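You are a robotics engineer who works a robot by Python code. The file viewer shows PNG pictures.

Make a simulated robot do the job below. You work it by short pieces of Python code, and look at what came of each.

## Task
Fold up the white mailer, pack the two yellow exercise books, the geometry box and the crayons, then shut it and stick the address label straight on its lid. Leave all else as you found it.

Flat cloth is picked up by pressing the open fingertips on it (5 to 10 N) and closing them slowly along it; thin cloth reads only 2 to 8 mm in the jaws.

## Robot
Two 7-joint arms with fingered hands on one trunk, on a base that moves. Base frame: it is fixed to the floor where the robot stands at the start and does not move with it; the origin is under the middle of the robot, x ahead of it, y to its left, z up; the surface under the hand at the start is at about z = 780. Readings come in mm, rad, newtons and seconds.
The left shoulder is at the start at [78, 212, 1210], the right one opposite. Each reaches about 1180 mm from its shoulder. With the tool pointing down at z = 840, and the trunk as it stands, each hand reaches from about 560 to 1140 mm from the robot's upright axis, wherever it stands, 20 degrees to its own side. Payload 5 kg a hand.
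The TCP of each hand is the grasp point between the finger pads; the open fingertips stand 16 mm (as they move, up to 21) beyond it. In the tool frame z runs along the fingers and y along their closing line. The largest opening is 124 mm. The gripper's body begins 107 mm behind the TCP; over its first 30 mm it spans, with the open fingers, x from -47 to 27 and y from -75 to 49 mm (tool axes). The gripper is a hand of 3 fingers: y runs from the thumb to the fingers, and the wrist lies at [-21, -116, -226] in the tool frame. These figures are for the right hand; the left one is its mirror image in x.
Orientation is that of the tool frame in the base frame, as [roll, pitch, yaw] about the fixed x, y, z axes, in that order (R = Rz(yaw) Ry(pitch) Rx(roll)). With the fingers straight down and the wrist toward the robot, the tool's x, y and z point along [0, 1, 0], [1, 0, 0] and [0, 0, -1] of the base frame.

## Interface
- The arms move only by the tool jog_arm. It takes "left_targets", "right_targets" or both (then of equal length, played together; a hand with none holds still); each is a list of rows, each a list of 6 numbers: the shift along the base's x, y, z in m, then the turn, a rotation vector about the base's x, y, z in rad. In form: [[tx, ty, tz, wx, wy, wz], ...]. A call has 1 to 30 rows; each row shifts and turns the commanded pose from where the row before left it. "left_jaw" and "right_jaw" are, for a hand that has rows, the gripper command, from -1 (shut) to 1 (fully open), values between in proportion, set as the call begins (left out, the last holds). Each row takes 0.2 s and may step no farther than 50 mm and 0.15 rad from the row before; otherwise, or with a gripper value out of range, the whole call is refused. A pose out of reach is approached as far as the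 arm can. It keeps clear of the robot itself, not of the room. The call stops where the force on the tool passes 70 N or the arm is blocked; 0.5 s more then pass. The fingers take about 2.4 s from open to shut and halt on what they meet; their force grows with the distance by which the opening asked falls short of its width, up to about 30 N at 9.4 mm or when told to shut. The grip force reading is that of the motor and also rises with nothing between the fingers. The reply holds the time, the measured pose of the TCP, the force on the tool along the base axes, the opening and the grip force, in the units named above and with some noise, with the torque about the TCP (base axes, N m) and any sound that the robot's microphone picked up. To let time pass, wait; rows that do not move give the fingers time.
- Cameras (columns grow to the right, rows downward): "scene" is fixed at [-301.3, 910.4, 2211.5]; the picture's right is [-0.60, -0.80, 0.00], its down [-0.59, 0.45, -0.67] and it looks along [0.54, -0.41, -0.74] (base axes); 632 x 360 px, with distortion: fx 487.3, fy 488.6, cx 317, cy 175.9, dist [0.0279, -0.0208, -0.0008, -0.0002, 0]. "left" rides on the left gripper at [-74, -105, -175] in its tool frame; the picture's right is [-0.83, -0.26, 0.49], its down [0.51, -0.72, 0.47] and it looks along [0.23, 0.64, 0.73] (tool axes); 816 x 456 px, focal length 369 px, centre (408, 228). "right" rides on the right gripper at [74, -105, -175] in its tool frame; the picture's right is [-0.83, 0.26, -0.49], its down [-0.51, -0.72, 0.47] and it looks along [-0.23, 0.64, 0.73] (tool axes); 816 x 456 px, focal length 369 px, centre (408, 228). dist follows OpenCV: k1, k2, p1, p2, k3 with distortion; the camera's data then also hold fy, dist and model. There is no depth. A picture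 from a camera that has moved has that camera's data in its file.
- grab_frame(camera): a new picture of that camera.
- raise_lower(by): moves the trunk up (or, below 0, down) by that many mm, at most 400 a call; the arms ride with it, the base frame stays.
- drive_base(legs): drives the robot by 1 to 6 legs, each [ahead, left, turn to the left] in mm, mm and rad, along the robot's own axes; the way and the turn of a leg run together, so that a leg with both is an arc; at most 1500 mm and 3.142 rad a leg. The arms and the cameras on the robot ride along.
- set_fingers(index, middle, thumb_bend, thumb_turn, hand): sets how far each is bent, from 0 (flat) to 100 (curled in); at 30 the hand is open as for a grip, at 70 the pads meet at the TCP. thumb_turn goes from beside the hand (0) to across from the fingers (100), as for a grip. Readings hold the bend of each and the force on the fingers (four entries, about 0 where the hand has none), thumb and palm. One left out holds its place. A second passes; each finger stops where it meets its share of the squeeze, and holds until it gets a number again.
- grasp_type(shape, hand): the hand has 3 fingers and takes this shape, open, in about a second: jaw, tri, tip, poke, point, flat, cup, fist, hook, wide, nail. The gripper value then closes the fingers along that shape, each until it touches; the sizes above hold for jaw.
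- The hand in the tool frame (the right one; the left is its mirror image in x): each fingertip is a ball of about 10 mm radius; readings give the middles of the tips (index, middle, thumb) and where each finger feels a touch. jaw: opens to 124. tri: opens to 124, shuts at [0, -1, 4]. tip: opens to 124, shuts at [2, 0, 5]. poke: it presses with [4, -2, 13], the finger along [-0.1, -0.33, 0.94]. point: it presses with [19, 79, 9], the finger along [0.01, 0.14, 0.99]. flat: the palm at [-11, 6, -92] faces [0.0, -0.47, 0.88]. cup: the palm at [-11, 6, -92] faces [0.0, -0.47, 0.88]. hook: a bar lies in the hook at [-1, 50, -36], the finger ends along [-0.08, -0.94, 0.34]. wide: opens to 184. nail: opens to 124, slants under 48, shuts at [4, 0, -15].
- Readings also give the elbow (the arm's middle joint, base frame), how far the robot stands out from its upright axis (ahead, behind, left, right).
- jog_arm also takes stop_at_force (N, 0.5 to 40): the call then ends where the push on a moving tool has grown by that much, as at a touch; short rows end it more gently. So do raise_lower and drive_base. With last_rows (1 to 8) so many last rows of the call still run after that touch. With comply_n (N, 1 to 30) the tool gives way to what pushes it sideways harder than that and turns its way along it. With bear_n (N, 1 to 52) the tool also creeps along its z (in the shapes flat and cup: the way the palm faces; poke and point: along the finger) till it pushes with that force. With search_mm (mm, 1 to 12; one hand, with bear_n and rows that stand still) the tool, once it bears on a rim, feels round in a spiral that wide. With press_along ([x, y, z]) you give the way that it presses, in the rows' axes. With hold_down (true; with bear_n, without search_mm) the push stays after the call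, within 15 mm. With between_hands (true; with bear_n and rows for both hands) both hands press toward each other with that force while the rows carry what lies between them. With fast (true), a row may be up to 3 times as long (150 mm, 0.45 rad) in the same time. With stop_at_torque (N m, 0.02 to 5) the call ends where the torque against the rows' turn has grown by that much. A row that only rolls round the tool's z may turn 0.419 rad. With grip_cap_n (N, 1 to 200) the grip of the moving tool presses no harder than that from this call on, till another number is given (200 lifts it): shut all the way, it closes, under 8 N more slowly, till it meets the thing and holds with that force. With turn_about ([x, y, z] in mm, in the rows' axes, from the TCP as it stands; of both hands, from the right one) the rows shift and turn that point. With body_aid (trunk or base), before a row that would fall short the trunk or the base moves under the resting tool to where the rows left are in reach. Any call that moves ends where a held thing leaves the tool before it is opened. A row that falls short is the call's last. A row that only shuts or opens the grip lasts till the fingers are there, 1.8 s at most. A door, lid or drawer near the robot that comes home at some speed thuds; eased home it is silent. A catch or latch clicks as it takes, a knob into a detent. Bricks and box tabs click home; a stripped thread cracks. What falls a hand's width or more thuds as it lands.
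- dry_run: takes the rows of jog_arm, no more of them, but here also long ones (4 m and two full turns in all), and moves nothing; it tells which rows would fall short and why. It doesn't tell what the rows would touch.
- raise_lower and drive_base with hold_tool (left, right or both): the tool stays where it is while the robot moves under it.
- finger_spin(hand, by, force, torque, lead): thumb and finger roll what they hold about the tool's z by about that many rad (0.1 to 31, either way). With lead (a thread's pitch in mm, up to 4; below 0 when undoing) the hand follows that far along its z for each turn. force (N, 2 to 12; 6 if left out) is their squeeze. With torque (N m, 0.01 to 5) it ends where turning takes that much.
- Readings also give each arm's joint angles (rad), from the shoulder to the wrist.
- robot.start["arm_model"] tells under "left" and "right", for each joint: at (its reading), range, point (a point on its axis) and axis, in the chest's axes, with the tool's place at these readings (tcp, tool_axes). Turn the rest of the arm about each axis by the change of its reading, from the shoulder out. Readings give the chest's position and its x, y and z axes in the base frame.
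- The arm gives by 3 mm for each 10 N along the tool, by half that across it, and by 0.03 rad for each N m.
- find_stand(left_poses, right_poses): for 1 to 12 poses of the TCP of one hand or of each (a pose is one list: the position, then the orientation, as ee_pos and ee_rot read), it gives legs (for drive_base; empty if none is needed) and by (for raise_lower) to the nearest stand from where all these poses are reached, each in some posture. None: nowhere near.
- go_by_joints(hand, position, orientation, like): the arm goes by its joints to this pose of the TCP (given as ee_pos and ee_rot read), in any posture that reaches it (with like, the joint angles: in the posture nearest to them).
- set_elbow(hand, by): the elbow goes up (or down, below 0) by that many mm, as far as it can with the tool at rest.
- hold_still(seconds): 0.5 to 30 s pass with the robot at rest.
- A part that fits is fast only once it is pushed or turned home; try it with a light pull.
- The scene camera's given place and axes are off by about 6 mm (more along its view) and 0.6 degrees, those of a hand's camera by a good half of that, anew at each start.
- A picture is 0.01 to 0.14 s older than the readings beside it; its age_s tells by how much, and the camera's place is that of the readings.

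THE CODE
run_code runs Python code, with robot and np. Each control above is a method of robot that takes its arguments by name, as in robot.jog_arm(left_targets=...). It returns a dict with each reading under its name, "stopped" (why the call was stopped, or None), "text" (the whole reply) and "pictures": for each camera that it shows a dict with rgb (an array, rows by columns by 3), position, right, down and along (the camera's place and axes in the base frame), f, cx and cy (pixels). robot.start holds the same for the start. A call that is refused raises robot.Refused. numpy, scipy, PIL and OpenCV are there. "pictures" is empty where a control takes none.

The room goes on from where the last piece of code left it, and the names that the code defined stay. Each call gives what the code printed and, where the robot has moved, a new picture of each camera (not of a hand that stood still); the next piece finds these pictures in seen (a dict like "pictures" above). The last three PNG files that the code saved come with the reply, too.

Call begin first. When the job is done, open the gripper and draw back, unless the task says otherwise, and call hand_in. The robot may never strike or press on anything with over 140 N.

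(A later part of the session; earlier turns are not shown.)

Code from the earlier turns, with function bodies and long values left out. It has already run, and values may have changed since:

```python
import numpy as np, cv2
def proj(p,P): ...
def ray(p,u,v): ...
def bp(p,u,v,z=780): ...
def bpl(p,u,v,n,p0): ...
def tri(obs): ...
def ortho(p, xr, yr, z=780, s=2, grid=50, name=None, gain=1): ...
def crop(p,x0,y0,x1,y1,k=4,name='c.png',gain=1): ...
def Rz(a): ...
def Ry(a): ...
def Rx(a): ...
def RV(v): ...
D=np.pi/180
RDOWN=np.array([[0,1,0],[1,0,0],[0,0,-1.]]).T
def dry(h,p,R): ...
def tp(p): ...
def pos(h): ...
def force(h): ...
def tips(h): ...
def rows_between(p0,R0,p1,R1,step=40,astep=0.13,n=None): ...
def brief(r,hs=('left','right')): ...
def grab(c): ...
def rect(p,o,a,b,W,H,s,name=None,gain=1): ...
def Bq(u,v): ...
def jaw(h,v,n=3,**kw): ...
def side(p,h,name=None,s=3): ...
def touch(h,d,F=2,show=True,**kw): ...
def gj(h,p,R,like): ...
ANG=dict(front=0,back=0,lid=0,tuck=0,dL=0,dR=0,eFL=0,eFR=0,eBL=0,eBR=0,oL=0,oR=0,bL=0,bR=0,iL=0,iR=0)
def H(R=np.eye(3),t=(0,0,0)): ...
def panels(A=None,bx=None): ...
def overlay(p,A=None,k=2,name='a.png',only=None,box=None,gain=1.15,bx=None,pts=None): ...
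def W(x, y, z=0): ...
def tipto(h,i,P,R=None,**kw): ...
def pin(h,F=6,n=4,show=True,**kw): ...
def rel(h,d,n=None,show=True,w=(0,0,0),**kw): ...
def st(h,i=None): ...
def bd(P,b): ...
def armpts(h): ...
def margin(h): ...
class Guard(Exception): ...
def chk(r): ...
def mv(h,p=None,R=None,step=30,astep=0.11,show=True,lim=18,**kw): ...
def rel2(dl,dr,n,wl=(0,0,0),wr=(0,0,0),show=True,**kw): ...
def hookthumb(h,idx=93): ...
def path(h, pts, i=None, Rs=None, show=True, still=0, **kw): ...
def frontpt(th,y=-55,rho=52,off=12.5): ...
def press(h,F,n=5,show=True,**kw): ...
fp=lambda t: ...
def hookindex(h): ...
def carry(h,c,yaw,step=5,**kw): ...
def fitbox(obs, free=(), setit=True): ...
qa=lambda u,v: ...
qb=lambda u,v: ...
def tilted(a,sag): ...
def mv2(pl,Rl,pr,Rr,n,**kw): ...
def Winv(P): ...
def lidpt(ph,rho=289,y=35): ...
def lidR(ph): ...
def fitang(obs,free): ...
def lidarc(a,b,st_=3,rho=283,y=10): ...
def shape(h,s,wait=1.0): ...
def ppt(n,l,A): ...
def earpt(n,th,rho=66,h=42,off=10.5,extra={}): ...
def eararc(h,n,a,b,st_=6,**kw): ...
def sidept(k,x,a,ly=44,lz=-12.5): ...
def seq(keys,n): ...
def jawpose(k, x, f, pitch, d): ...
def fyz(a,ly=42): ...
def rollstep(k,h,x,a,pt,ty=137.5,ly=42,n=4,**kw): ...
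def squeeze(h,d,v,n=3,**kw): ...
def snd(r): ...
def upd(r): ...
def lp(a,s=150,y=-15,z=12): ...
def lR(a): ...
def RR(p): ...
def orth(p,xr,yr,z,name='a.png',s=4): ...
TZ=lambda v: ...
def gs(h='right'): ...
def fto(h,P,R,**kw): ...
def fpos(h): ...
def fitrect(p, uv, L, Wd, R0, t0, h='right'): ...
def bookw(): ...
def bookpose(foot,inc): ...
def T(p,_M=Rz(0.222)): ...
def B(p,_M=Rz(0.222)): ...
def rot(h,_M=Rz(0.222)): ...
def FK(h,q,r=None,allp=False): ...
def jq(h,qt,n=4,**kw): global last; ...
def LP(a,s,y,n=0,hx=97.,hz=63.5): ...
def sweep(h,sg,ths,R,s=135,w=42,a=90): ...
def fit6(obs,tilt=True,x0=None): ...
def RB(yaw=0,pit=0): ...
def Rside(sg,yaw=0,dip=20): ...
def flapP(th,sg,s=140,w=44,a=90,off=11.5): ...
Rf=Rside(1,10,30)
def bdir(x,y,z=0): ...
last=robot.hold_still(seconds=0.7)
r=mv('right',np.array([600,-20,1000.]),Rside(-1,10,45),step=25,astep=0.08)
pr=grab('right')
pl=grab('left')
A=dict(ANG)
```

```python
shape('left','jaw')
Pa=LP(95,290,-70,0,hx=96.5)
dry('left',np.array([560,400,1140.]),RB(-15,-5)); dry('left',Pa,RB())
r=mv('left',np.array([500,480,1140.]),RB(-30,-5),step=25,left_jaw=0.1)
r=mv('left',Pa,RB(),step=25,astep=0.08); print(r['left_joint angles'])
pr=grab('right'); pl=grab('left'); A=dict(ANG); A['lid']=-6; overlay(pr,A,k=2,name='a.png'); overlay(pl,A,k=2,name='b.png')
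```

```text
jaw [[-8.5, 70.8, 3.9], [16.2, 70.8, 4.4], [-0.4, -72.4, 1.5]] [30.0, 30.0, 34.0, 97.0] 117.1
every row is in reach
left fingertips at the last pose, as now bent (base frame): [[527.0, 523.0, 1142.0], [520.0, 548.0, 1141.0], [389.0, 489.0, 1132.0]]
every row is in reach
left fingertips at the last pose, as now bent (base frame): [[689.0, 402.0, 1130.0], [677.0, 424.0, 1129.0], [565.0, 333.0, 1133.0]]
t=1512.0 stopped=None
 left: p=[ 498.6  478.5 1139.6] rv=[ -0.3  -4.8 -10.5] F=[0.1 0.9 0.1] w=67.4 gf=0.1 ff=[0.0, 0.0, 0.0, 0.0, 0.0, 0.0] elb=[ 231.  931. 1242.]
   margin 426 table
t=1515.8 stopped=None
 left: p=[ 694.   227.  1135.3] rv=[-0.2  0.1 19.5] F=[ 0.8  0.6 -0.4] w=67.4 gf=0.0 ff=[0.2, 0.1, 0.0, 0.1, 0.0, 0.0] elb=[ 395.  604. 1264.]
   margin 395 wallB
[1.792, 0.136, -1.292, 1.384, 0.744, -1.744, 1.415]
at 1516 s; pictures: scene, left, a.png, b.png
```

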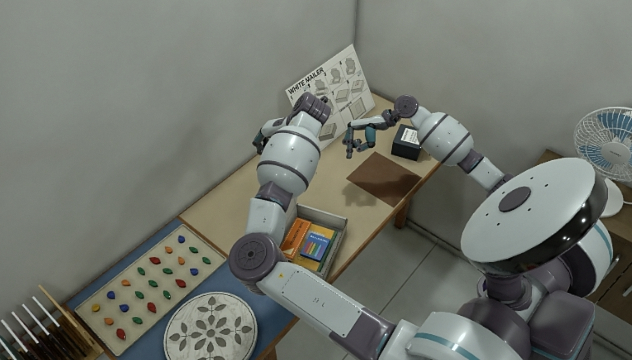

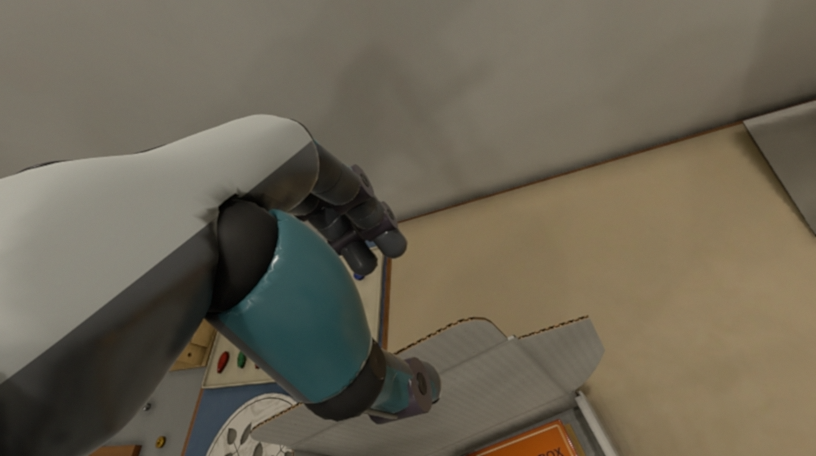

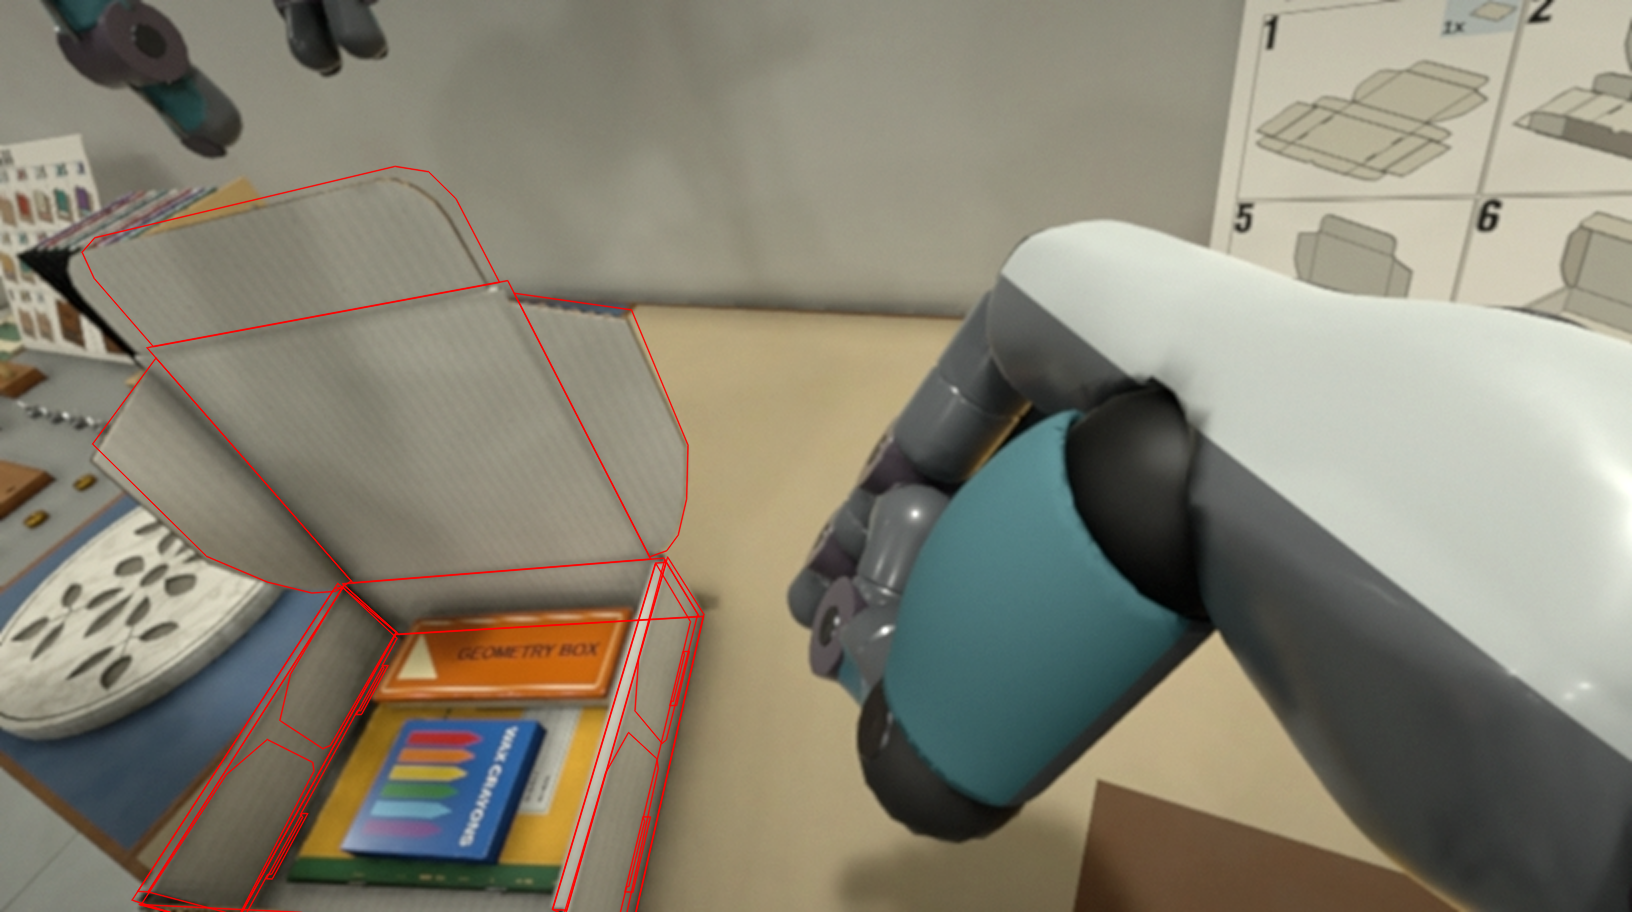

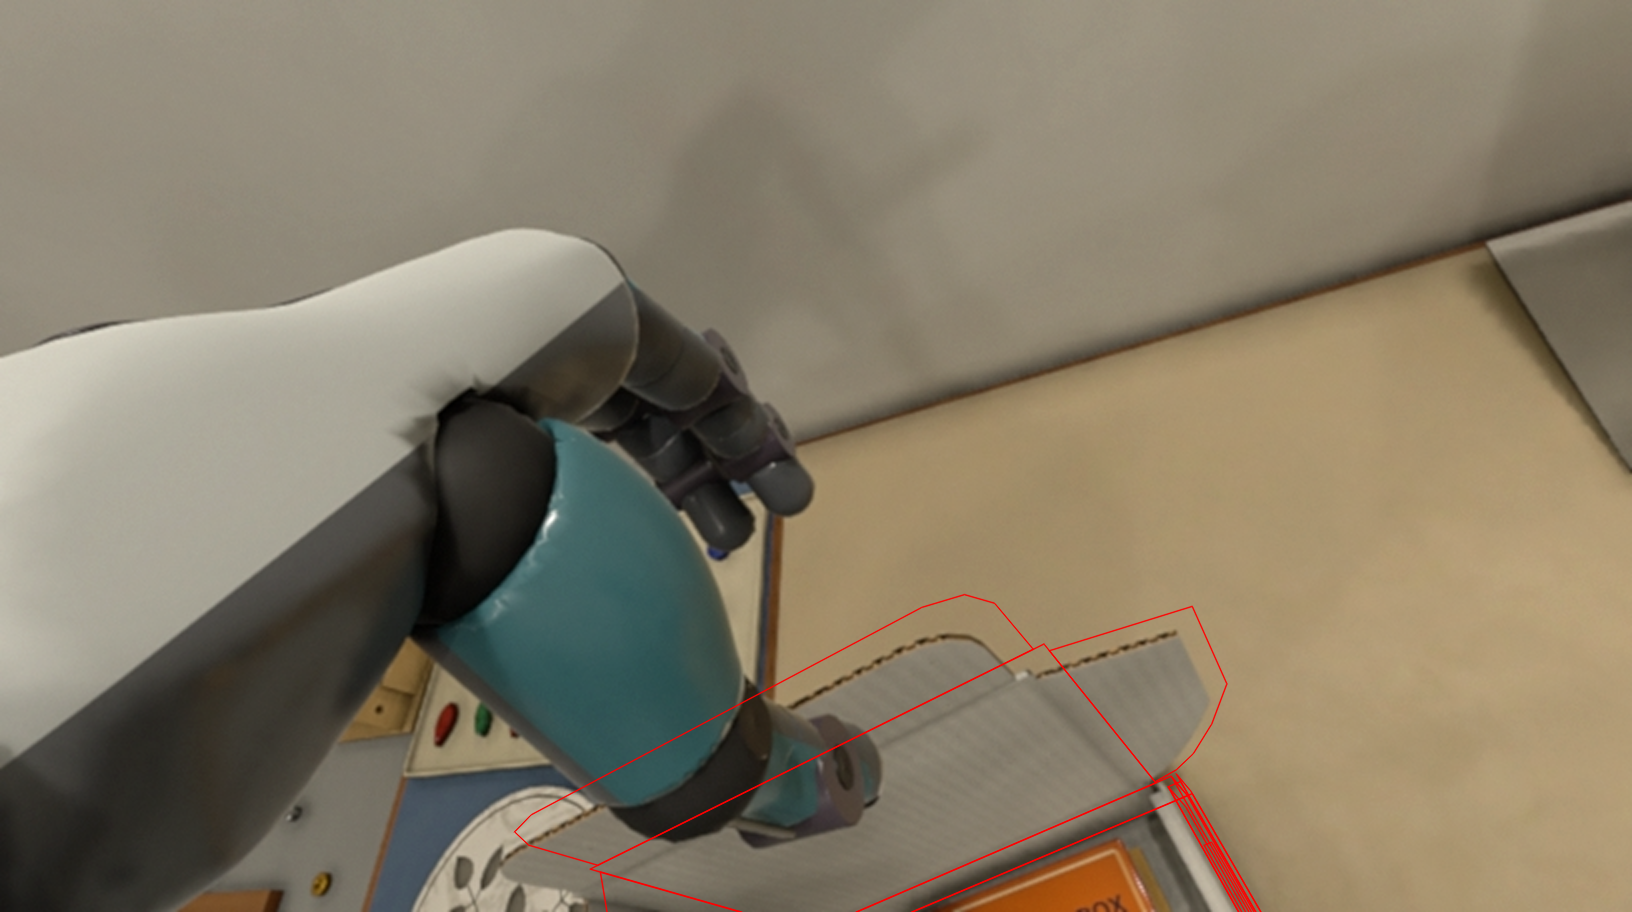

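```python
r=mv('left',LP(94,183,-70,0,hx=96.5),RB(),step=15,stop_at_force=3)
r=mv('left',LP(90,183,-70,0,hx=96.5),RB(),step=5,left_jaw=-0.6,grip_cap_n=22,show=False)
r=jaw('left',-1,6)
gs('left'); print(Winv(pos('left')))
r=pin('left',8,n=5,show=False)
r=pin('left',16,n=6)
gs('left'); print(Winv(pos('left')))
Rf=Rside(-1,10,25)
P=flapP(-20,-1)
r=tipto('right',0,P+bdir(6,-70),Rf,step=20,astep=0.08); print(r['right_joint angles'])
pr=grab('right'); pl=grab('left'); A=dict(ANG); A['lid']=2.5; overlay(pr,A,k=2,name='a.png'); overlay(pl,A,k=2,name='b.png')
```

```text
t=1520.5 stopped=None
 left: p=[ 681.5  223.7 1026.4] rv=[ 0.4  0.1 19.5] F=[-0.6  0.6  0.9] w=67.4 gf=0.1 ff=[0.0, 0.1, 0.0, 0.1, 0.0, 0.0] elb=[ 384.  603. 1206.]
   margin 356 table
w=1.1 gf=22.0 F=[ 1.1 -0.9 -0.6] ff=[10.6, 8.4, 0.0, 0.0, 18.4, 0.0] tips=[[-7.6, 8.5, 4.5], [15.1, 8.3, 5.5], [0.1, -9.0, 2.8]] touch=[[-8.0, 1.1, 3.8], [15.4, 1.4, 4.6], [-0.4, -1.8, 3.2]] z=[1023.  1021.9 1024.6] 
[ 96.76629097 -69.74421543 245.4       ]
   >> left_still pressing with: 8
   >> left_still pressing with: 16
t=1527.5 stopped=None
 left: p=[ 670.7  218.8 1027.2] rv=[-0.2 -0.3 19.3] F=[ 0.9  0.2 16.5] w=1.0 gf=21.7 ff=[12.1, 11.0, 0.1, 0.1, 22.3, 0.0] elb=[ 382.  608. 1204.]
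  ! left_touch: [[-7.6, 0.9, 3.6], [15.3, 0.4, 5.6], [-0.1, -1.7, 3.5]]
w=1.0 gf=21.7 F=[ 0.9  0.2 16.5] ff=[12.1, 11.0, 0.1, 0.1, 22.3, 0.0] tips=[[-7.6, 8.5, 4.5], [15.1, 8.3, 5.5], [0.1, -9.0, 2.8]] touch=[[-7.6, 0.9, 3.6], [15.3, 0.4, 5.6], [-0.1, -1.7, 3.5]] z=[1022.8 1021.7 1024.4] 
[ 96.73147842 -70.54968926 245.2       ]
   >> left_still pressing with: 16
   >> left_still pressing with: 16
t=1531.2 stopped=None
 right: p=[752.2  83.4 981.1] rv=[64.6  5.7  8.6] F=[ 0.   0.1 -0.2] w=0.0 gf=0.1 ff=[0.0, 0.0, 0.0, 0.0, 0.1, 0.0] elb=[ 243.  -64. 1030.]
  ! left_touch: [[-7.1, 0.7, 4.3], [16.1, 0.9, 3.8], [0.5, -1.1, 2.5]]
   margin 173 disp
[1.122, 0.469, -0.171, 0.937, 1.613, -1.274, -0.007]
at 1531 s; pictures: scene, right, left, a.png, b.png
```

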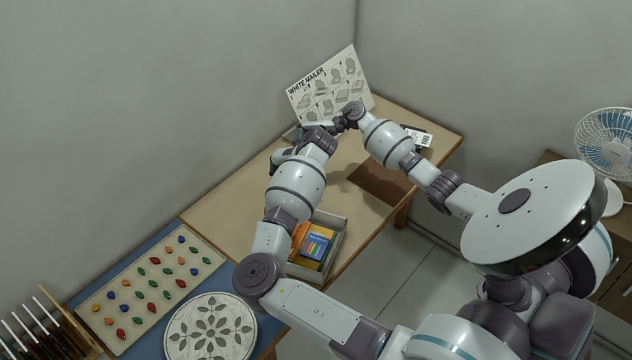

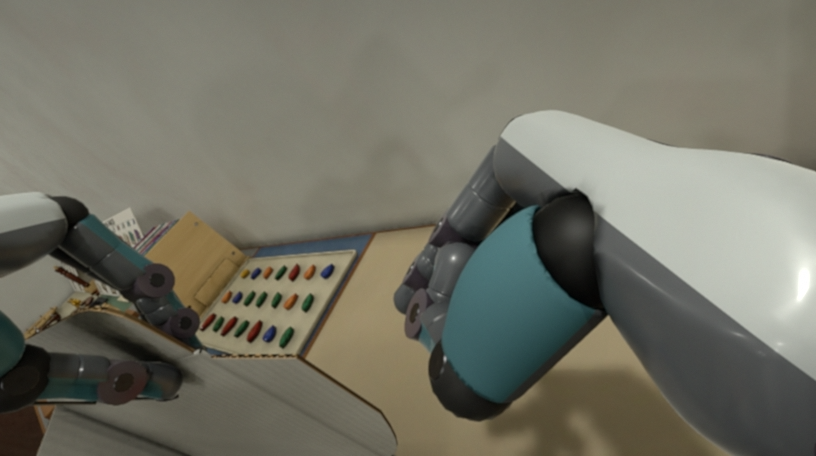

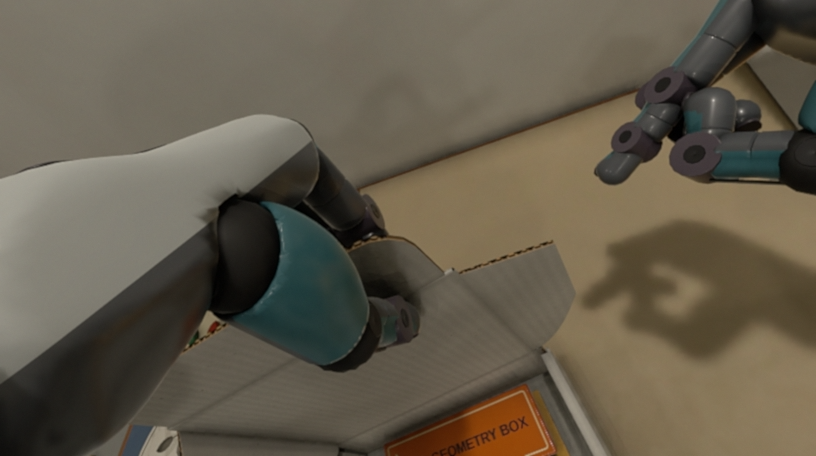

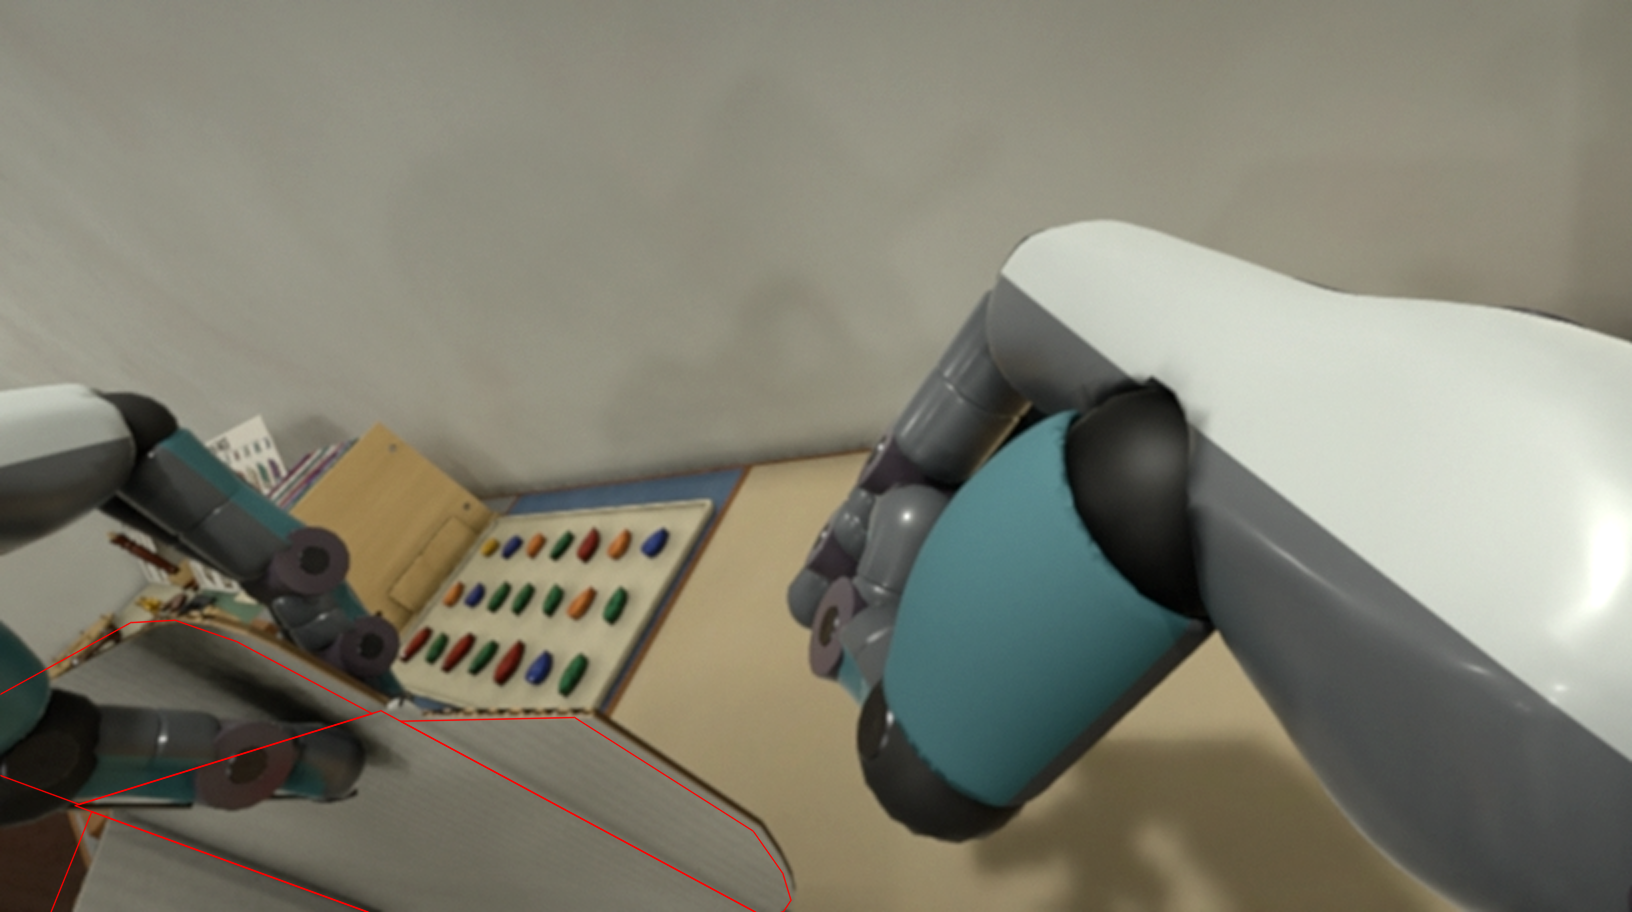

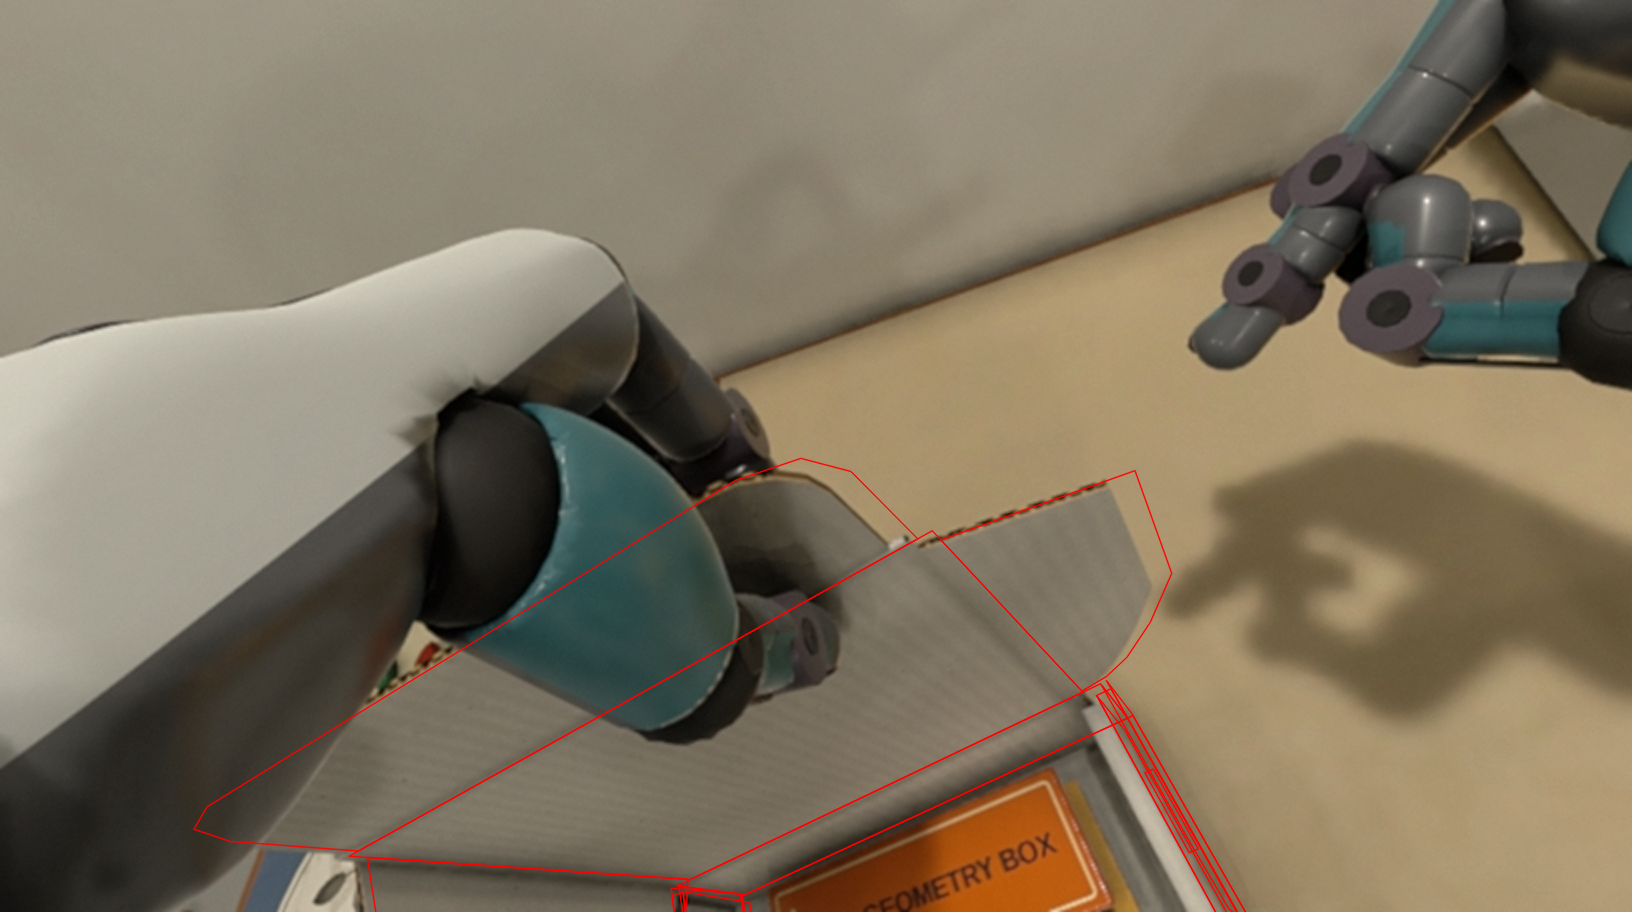

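```python
print('right tip in left cam',np.round(np.array(proj(pl,tips('right')[0]))*2))
CAL=[]
HX=96.5
r=tipto('right',0,flapP(-20,-1),Rf,step=12,stop_at_force=3)
r=sweep('right',-1,[0,15,30,45,60,75,90],Rf,s=140,w=43)
pl=grab('left'); A=dict(ANG); A['lid']=2.5; A['dR']=90; overlay(pl,A,k=2,name='b.png',pts=[tips('right')[0]])
```

```text
right tip in left cam [1240.  335.]
   >> left_still pressing with: 16
t=1534.4 stopped=None
 right: p=[718.9 150.7 983.4] rv=[65.2  5.2  8.4] F=[ 0.6 -0.8 -0.5] w=0.0 gf=0.1 ff=[0.0, 0.0, 0.0, 0.1, 0.0, 0.0] elb=[202. -60. 985.]
  ! left_touch: [[-8.0, 1.0, 4.8], [15.8, 1.2, 4.9], [-0.3, -1.9, 2.2]]
   margin 163 table
   >> left_still pressing with: 16
0 [ 107.9 -159.2  203.3] F [-1.  -0.3 -0.8] ff [0.0, 0.1, 0.1, 0.0, 0.0, 0.1] None | hold [ 0.9  0.1 16. ] None
   >> left_still pressing with: 16
15 [  96.4 -158.5  201.2] F [2.  0.9 0.5] ff [2.4, 0.0, 0.0, 0.1, 0.1, 0.0] [[4.5, -5.7, 3.5], None, None] | hold [-1.8 -0.4 14.2] None
   >> left_still pressing with: 16
30 [  84.7 -158.   202.5] F [ 2.6 -0.6 -1.5] ff [3.5, 0.1, 0.0, 0.0, 0.0, 0.0] [[5.1, -6.0, 6.9], None, None] | hold [-2.6  0.2 15. ] None
   >> left_still pressing with: 16
45 [  74.4 -148.6  202.6] F [ 3.3 -0.8 -0.4] ff [3.6, 0.1, 0.1, 0.0, 0.0, 0.1] [[6.2, -4.8, 8.0], None, None] | hold [-1.4  0.5 15. ] None
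   >> left_still pressing with: 16
60 [  65.6 -142.2  204.5] F [ 3.6 -0.3 -1.1] ff [3.1, 0.1, 0.0, 0.0, 0.0, 0.0] [[7.5, -2.8, 9.2], None, None] | hold [-3.1  1.1 15.5] None
   >> left_still pressing with: 16
75 [  59.3 -136.5  203.7] F [ 2.9 -0.7 -0.5] ff [3.0, 0.1, 0.0, 0.0, 0.0, 0.1] [[7.4, -1.1, 10.5], None, None] | hold [-3.1  0.4 14.5] None
   >> left_still pressing with: 16
90 [  53.1 -125.1  204.4] F [ 3.  -2.2 -0.1] ff [3.3, 0.0, 0.0, 0.1, 0.0, 0.0] [[7.9, 7.1, 13.6], None, None] | hold [-1.3  1.8 14.3] None
at 1543 s; pictures: scene, right, b.png
```

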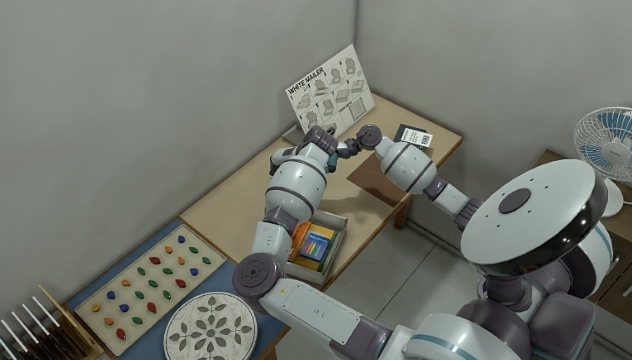

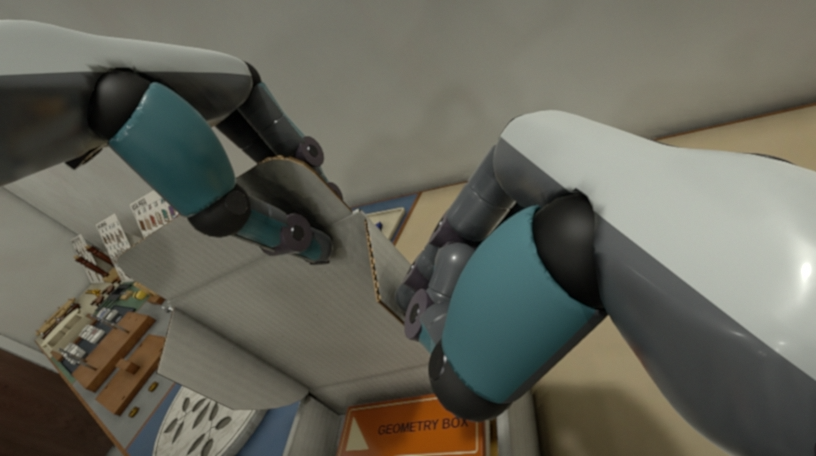

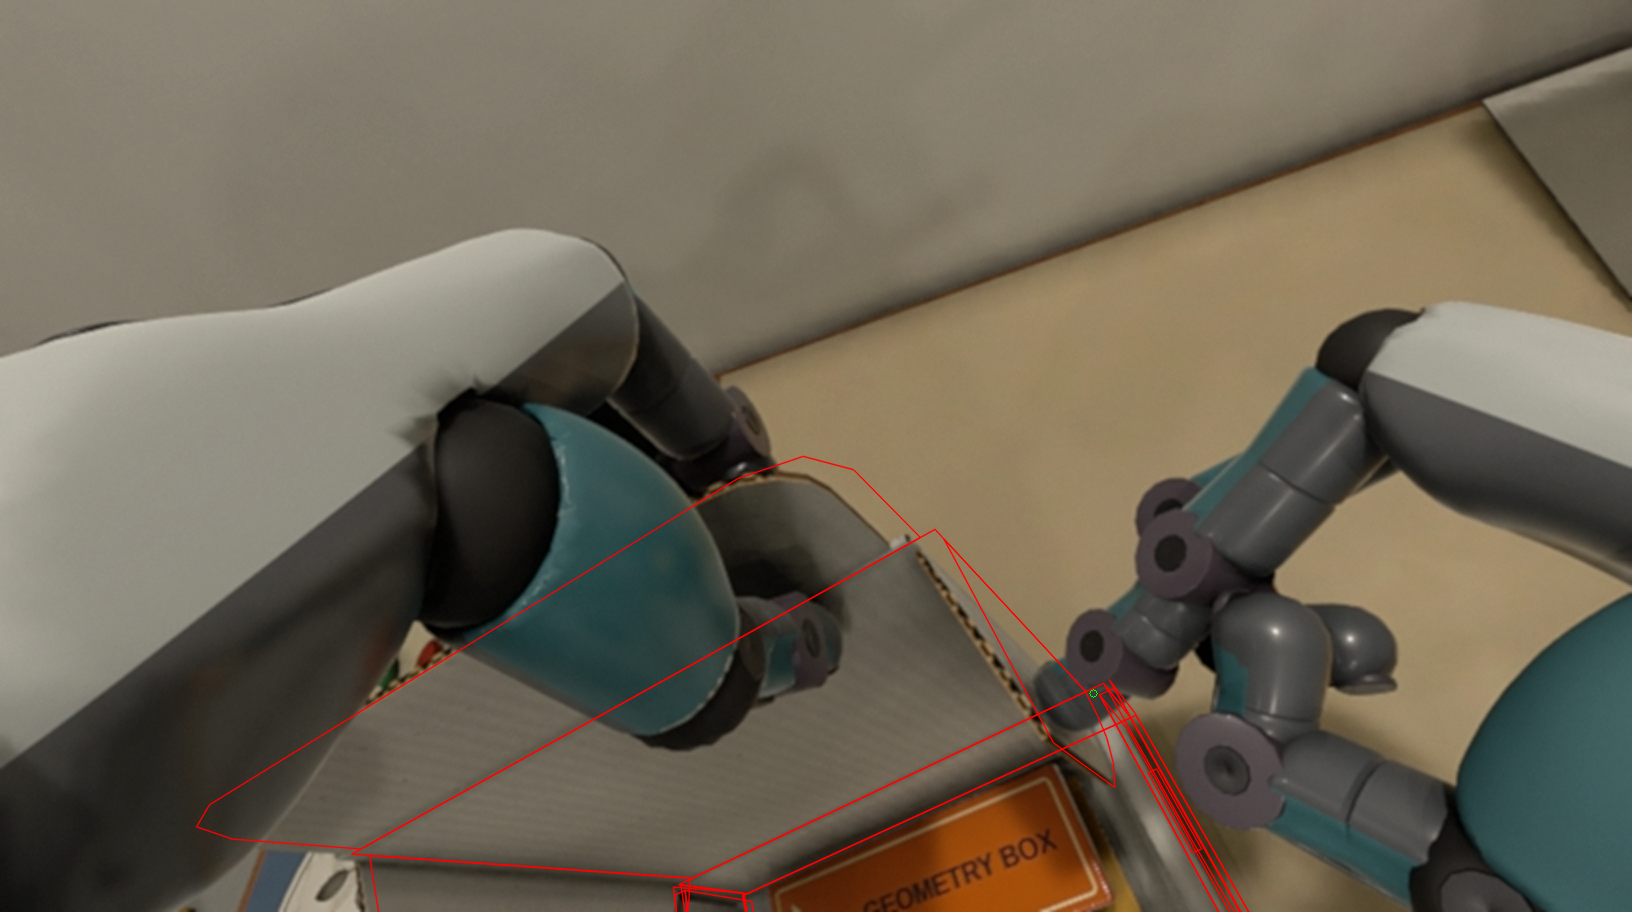

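```python
r=sweep('right',-1,[102,114,124],Rf,s=140,w=42)
last=robot.hold_still(seconds=0.7); upd(last)
pl=grab('left'); A['dR']=120; overlay(pl,A,k=2,name='a.png',pts=[tips('right')[0]])
r=sweep('right',-1,[105,95,85,55],Rf,s=140,w=42)
r=rel('right',bdir(0,-50),4,show=False)
pl=grab('left'); A['dR']=90; overlay(pl,A,k=2,name='b.png',pts=[tips('right')[0]])
pr=grab('right'); overlay(pr,A,k=2,name='c.png',pts=list(tips('left')))
```

```text
>> left_still pressing with: 16
102 [  52.8 -115.5  203.7] F [ 1.  -3.1  1. ] ff [3.4, 0.1, 0.0, 0.0, 0.0, 0.0] [[8.2, 7.8, 15.0], None, None] | hold [-0.3  1.1 13.9] None
   >> left_still pressing with: 16
114 [  53.3 -104.7  202.7] F [ 0.6 -3.5  0.1] ff [3.3, 0.1, 0.0, 0.0, 0.0, 0.0] [[8.1, 9.4, 15.2], None, None] | hold [ 0.6  2.5 15.2] None
   >> left_still pressing with: 16
124 [ 55.7 -98.7 204.2] F [ 1.5 -3.8 -0.6] ff [3.5, 0.0, 0.1, 0.0, 0.0, 0.1] [[6.8, 9.9, 14.6], None, None] | hold [-0.1  1.5 15.5] None
   >> left_still pressing with: 16
   >> left_still pressing with: 16
105 [  52.4 -113.4  203.8] F [ 0.7 -1.5 -0.4] ff [1.3, 0.0, 0.0, 0.0, 0.0, 0.0] [[8.1, 9.1, 14.5], None, None] | hold [ 0.6  0.8 15.7] None
   >> left_still pressing with: 16
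95 [  56.7 -120.1  203. ] F [ 0.1 -0.6 -0.6] ff [0.6, 0.1, 0.0, 0.1, 0.1, 0.0] [[7.5, 9.1, 15.0], None, None] | hold [ 0.6  1.1 15.8] None
   >> left_still pressing with: 16
85 [  51.2 -128.   205.2] F [-0.3  0.6  0.1] ff [0.1, 0.0, 0.0, 0.0, 0.0, 0.0] None | hold [-0.2  0.4 14.9] None
   >> left_still pressing with: 16
55 [  69.8 -146.3  201.7] F [-0.1 -0.4  0.3] ff [0.0, 0.1, 0.0, 0.0, 0.0, 0.1] None | hold [ 0.9 -0.7 15.1] None
   >> left_still pressing with: 16
at 1552 s; pictures: scene, right, a.png, b.png, c.png
```

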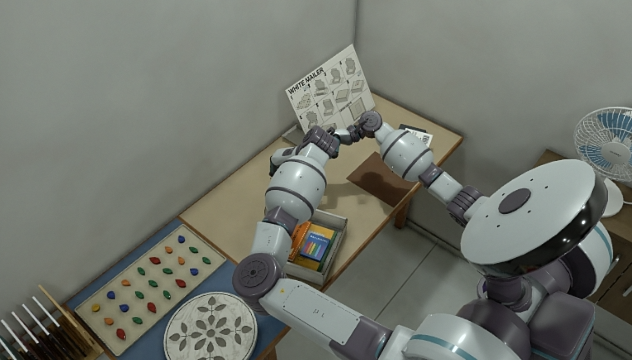

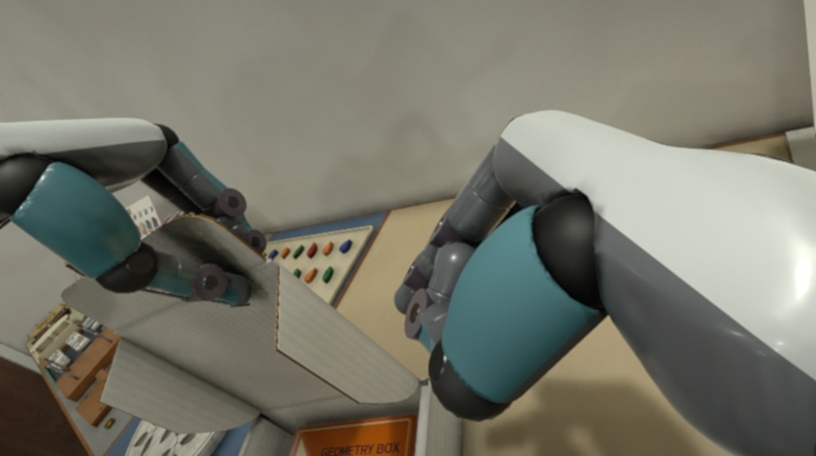

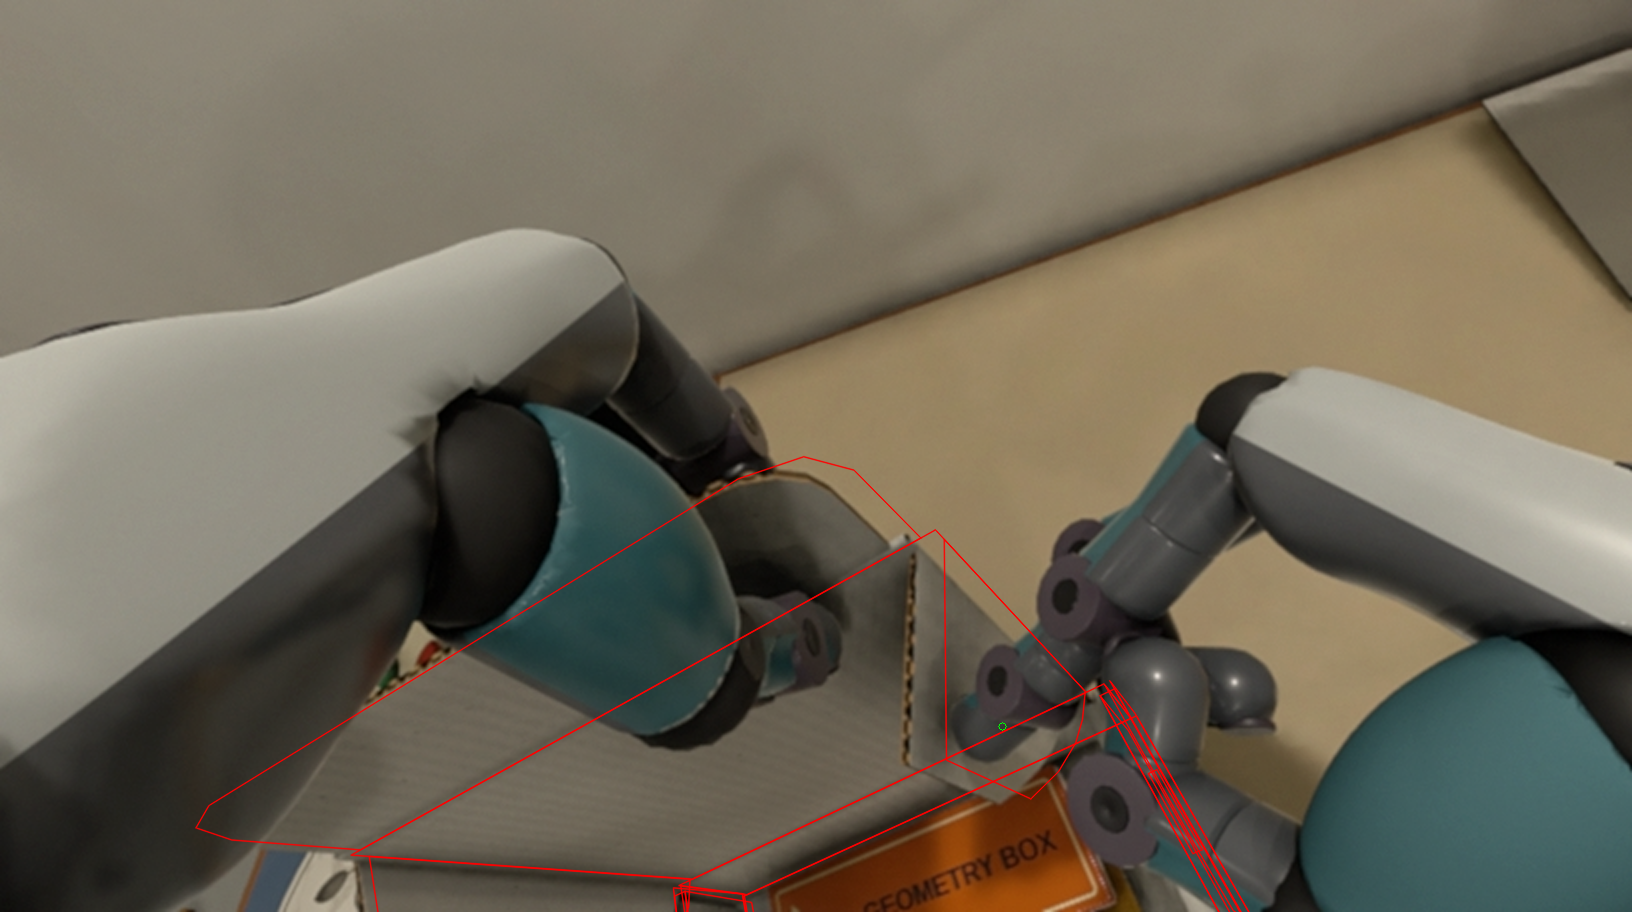

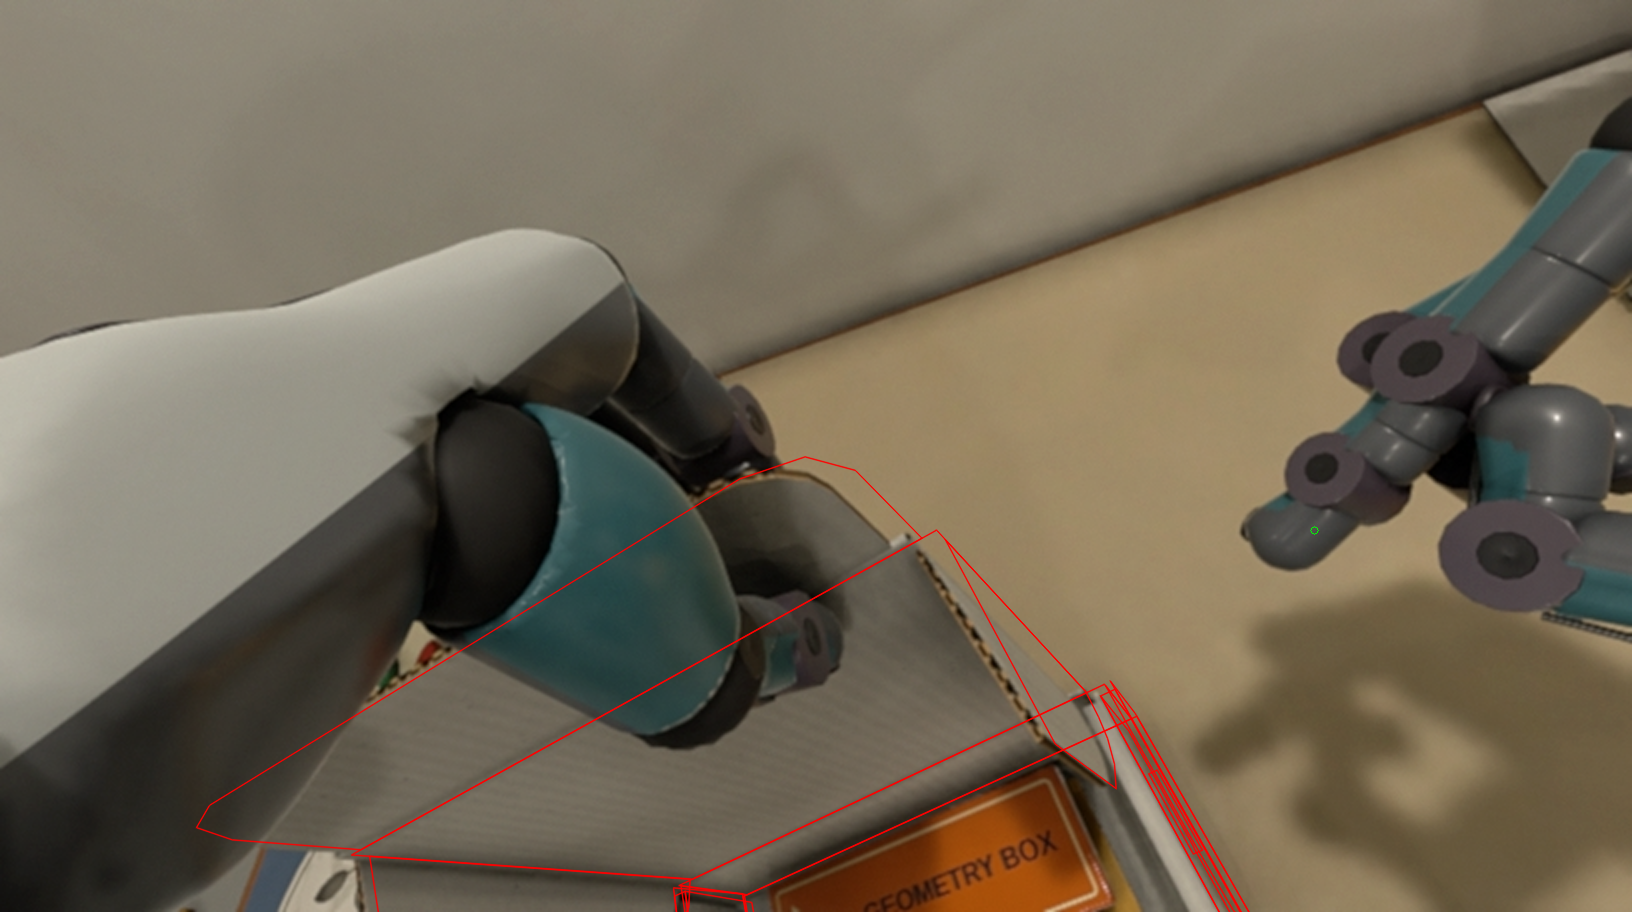

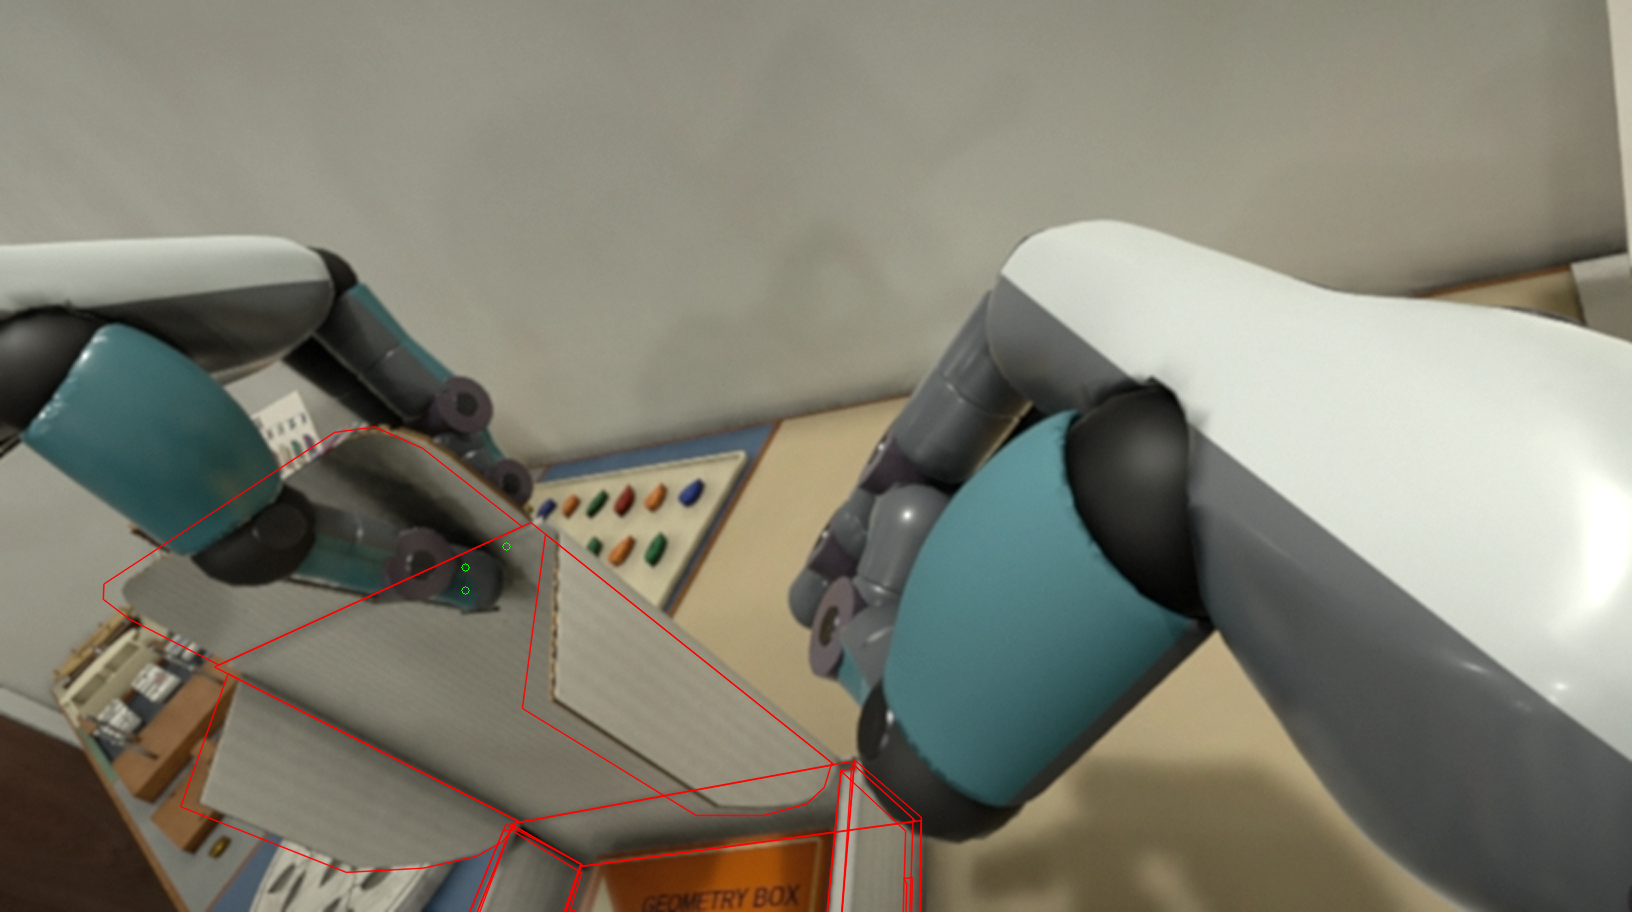

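```python
r=tipto('right',0,flapP(55,-1,w=42),Rf,step=12,show=False)
r=sweep('right',-1,[80,100,116,129],Rf,s=140,w=42)
last=robot.hold_still(seconds=0.7); upd(last)
r=sweep('right',-1,[105,85,55],Rf,s=140,w=42)
r=rel('right',bdir(0,-50),4,show=False)
pl=grab('left'); A['dR']=90; overlay(pl,A,k=2,name='b.png',pts=[tips('right')[0]])
Rk=Rside(-1,78,8); print(np.round(Rk,2))
dry('right',LP(90,150,-150,150,hx=HX),Rside(-1,45,15)); dry('right',LP(90,150,0,60,hx=HX),Rk)
```

```text
>> left_still pressing with: 16
   >> left_still pressing with: 16
80 [  58.3 -133.   200.8] F [-0.7 -0.8 -0.5] ff [0.0, 0.0, 0.1, 0.1, 0.0, 0.0] None | hold [-0.4  3.4 16. ] None
   >> left_still pressing with: 16
100 [  52.5 -116.7  203.4] F [ 0.9 -0.4  1. ] ff [1.2, 0.0, 0.0, 0.0, 0.0, 0.0] [[7.8, 6.1, 14.9], None, None] | hold [-1.3  0.7 17.8] None
   >> left_still pressing with: 16
116 [  51.1 -103.4  203.5] F [-0.1 -1.8  0.8] ff [2.0, 0.0, 0.0, 0.0, 0.0, 0.1] [[7.7, 4.2, 14.1], None, None] | hold [ 1.1  1.3 16.7] None
   >> left_still pressing with: 16
129 [ 57.3 -94.5 204. ] F [-1.6 -3.  -0.7] ff [2.9, 0.0, 0.0, 0.0, 0.0, 0.0] [[8.2, 4.9, 14.6], None, None] | hold [ 2.1  1.8 16.9] None
   >> left_still pressing with: 16
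   >> left_still pressing with: 16
105 [  55.  -113.   203.8] F [ 0.4 -0.9 -0.3] ff [0.7, 0.0, 0.0, 0.0, 0.1, 0.0] [[8.3, 4.8, 15.0], None, None] | hold [ 0.8  1.2 17. ] None
   >> left_still pressing with: 16
85 [  53.2 -127.3  202.2] F [-0.2  0.6 -0.4] ff [0.0, 0.0, 0.0, 0.1, 0.1, 0.0] None | hold [-0.4  1.  16.6] None
   >> left_still pressing with: 16
55 [  68.2 -146.2  203.4] F [-0.2 -0.4 -1.1] ff [0.0, 0.1, 0.1, 0.0, 0.1, 0.0] None | hold [ 0.7  0.5 18.3] None
   >> left_still pressing with: 16
[[ 0.12  0.52  0.84]
 [ 0.07 -0.85  0.52]
 [ 0.99  0.   -0.14]]
every row is in reach
right fingertips at the last pose, as now bent (base frame): [[524.0, 219.0, 999.0], [505.0, 159.0, 997.0], [507.0, 170.0, 1016.0]]
every row is in reach
right fingertips at the last pose, as now bent (base frame): [[521.0, 391.0, 1000.0], [474.0, 352.0, 991.0], [480.0, 358.0, 1011.0]]
at 1565 s; pictures: scene, b.png
```

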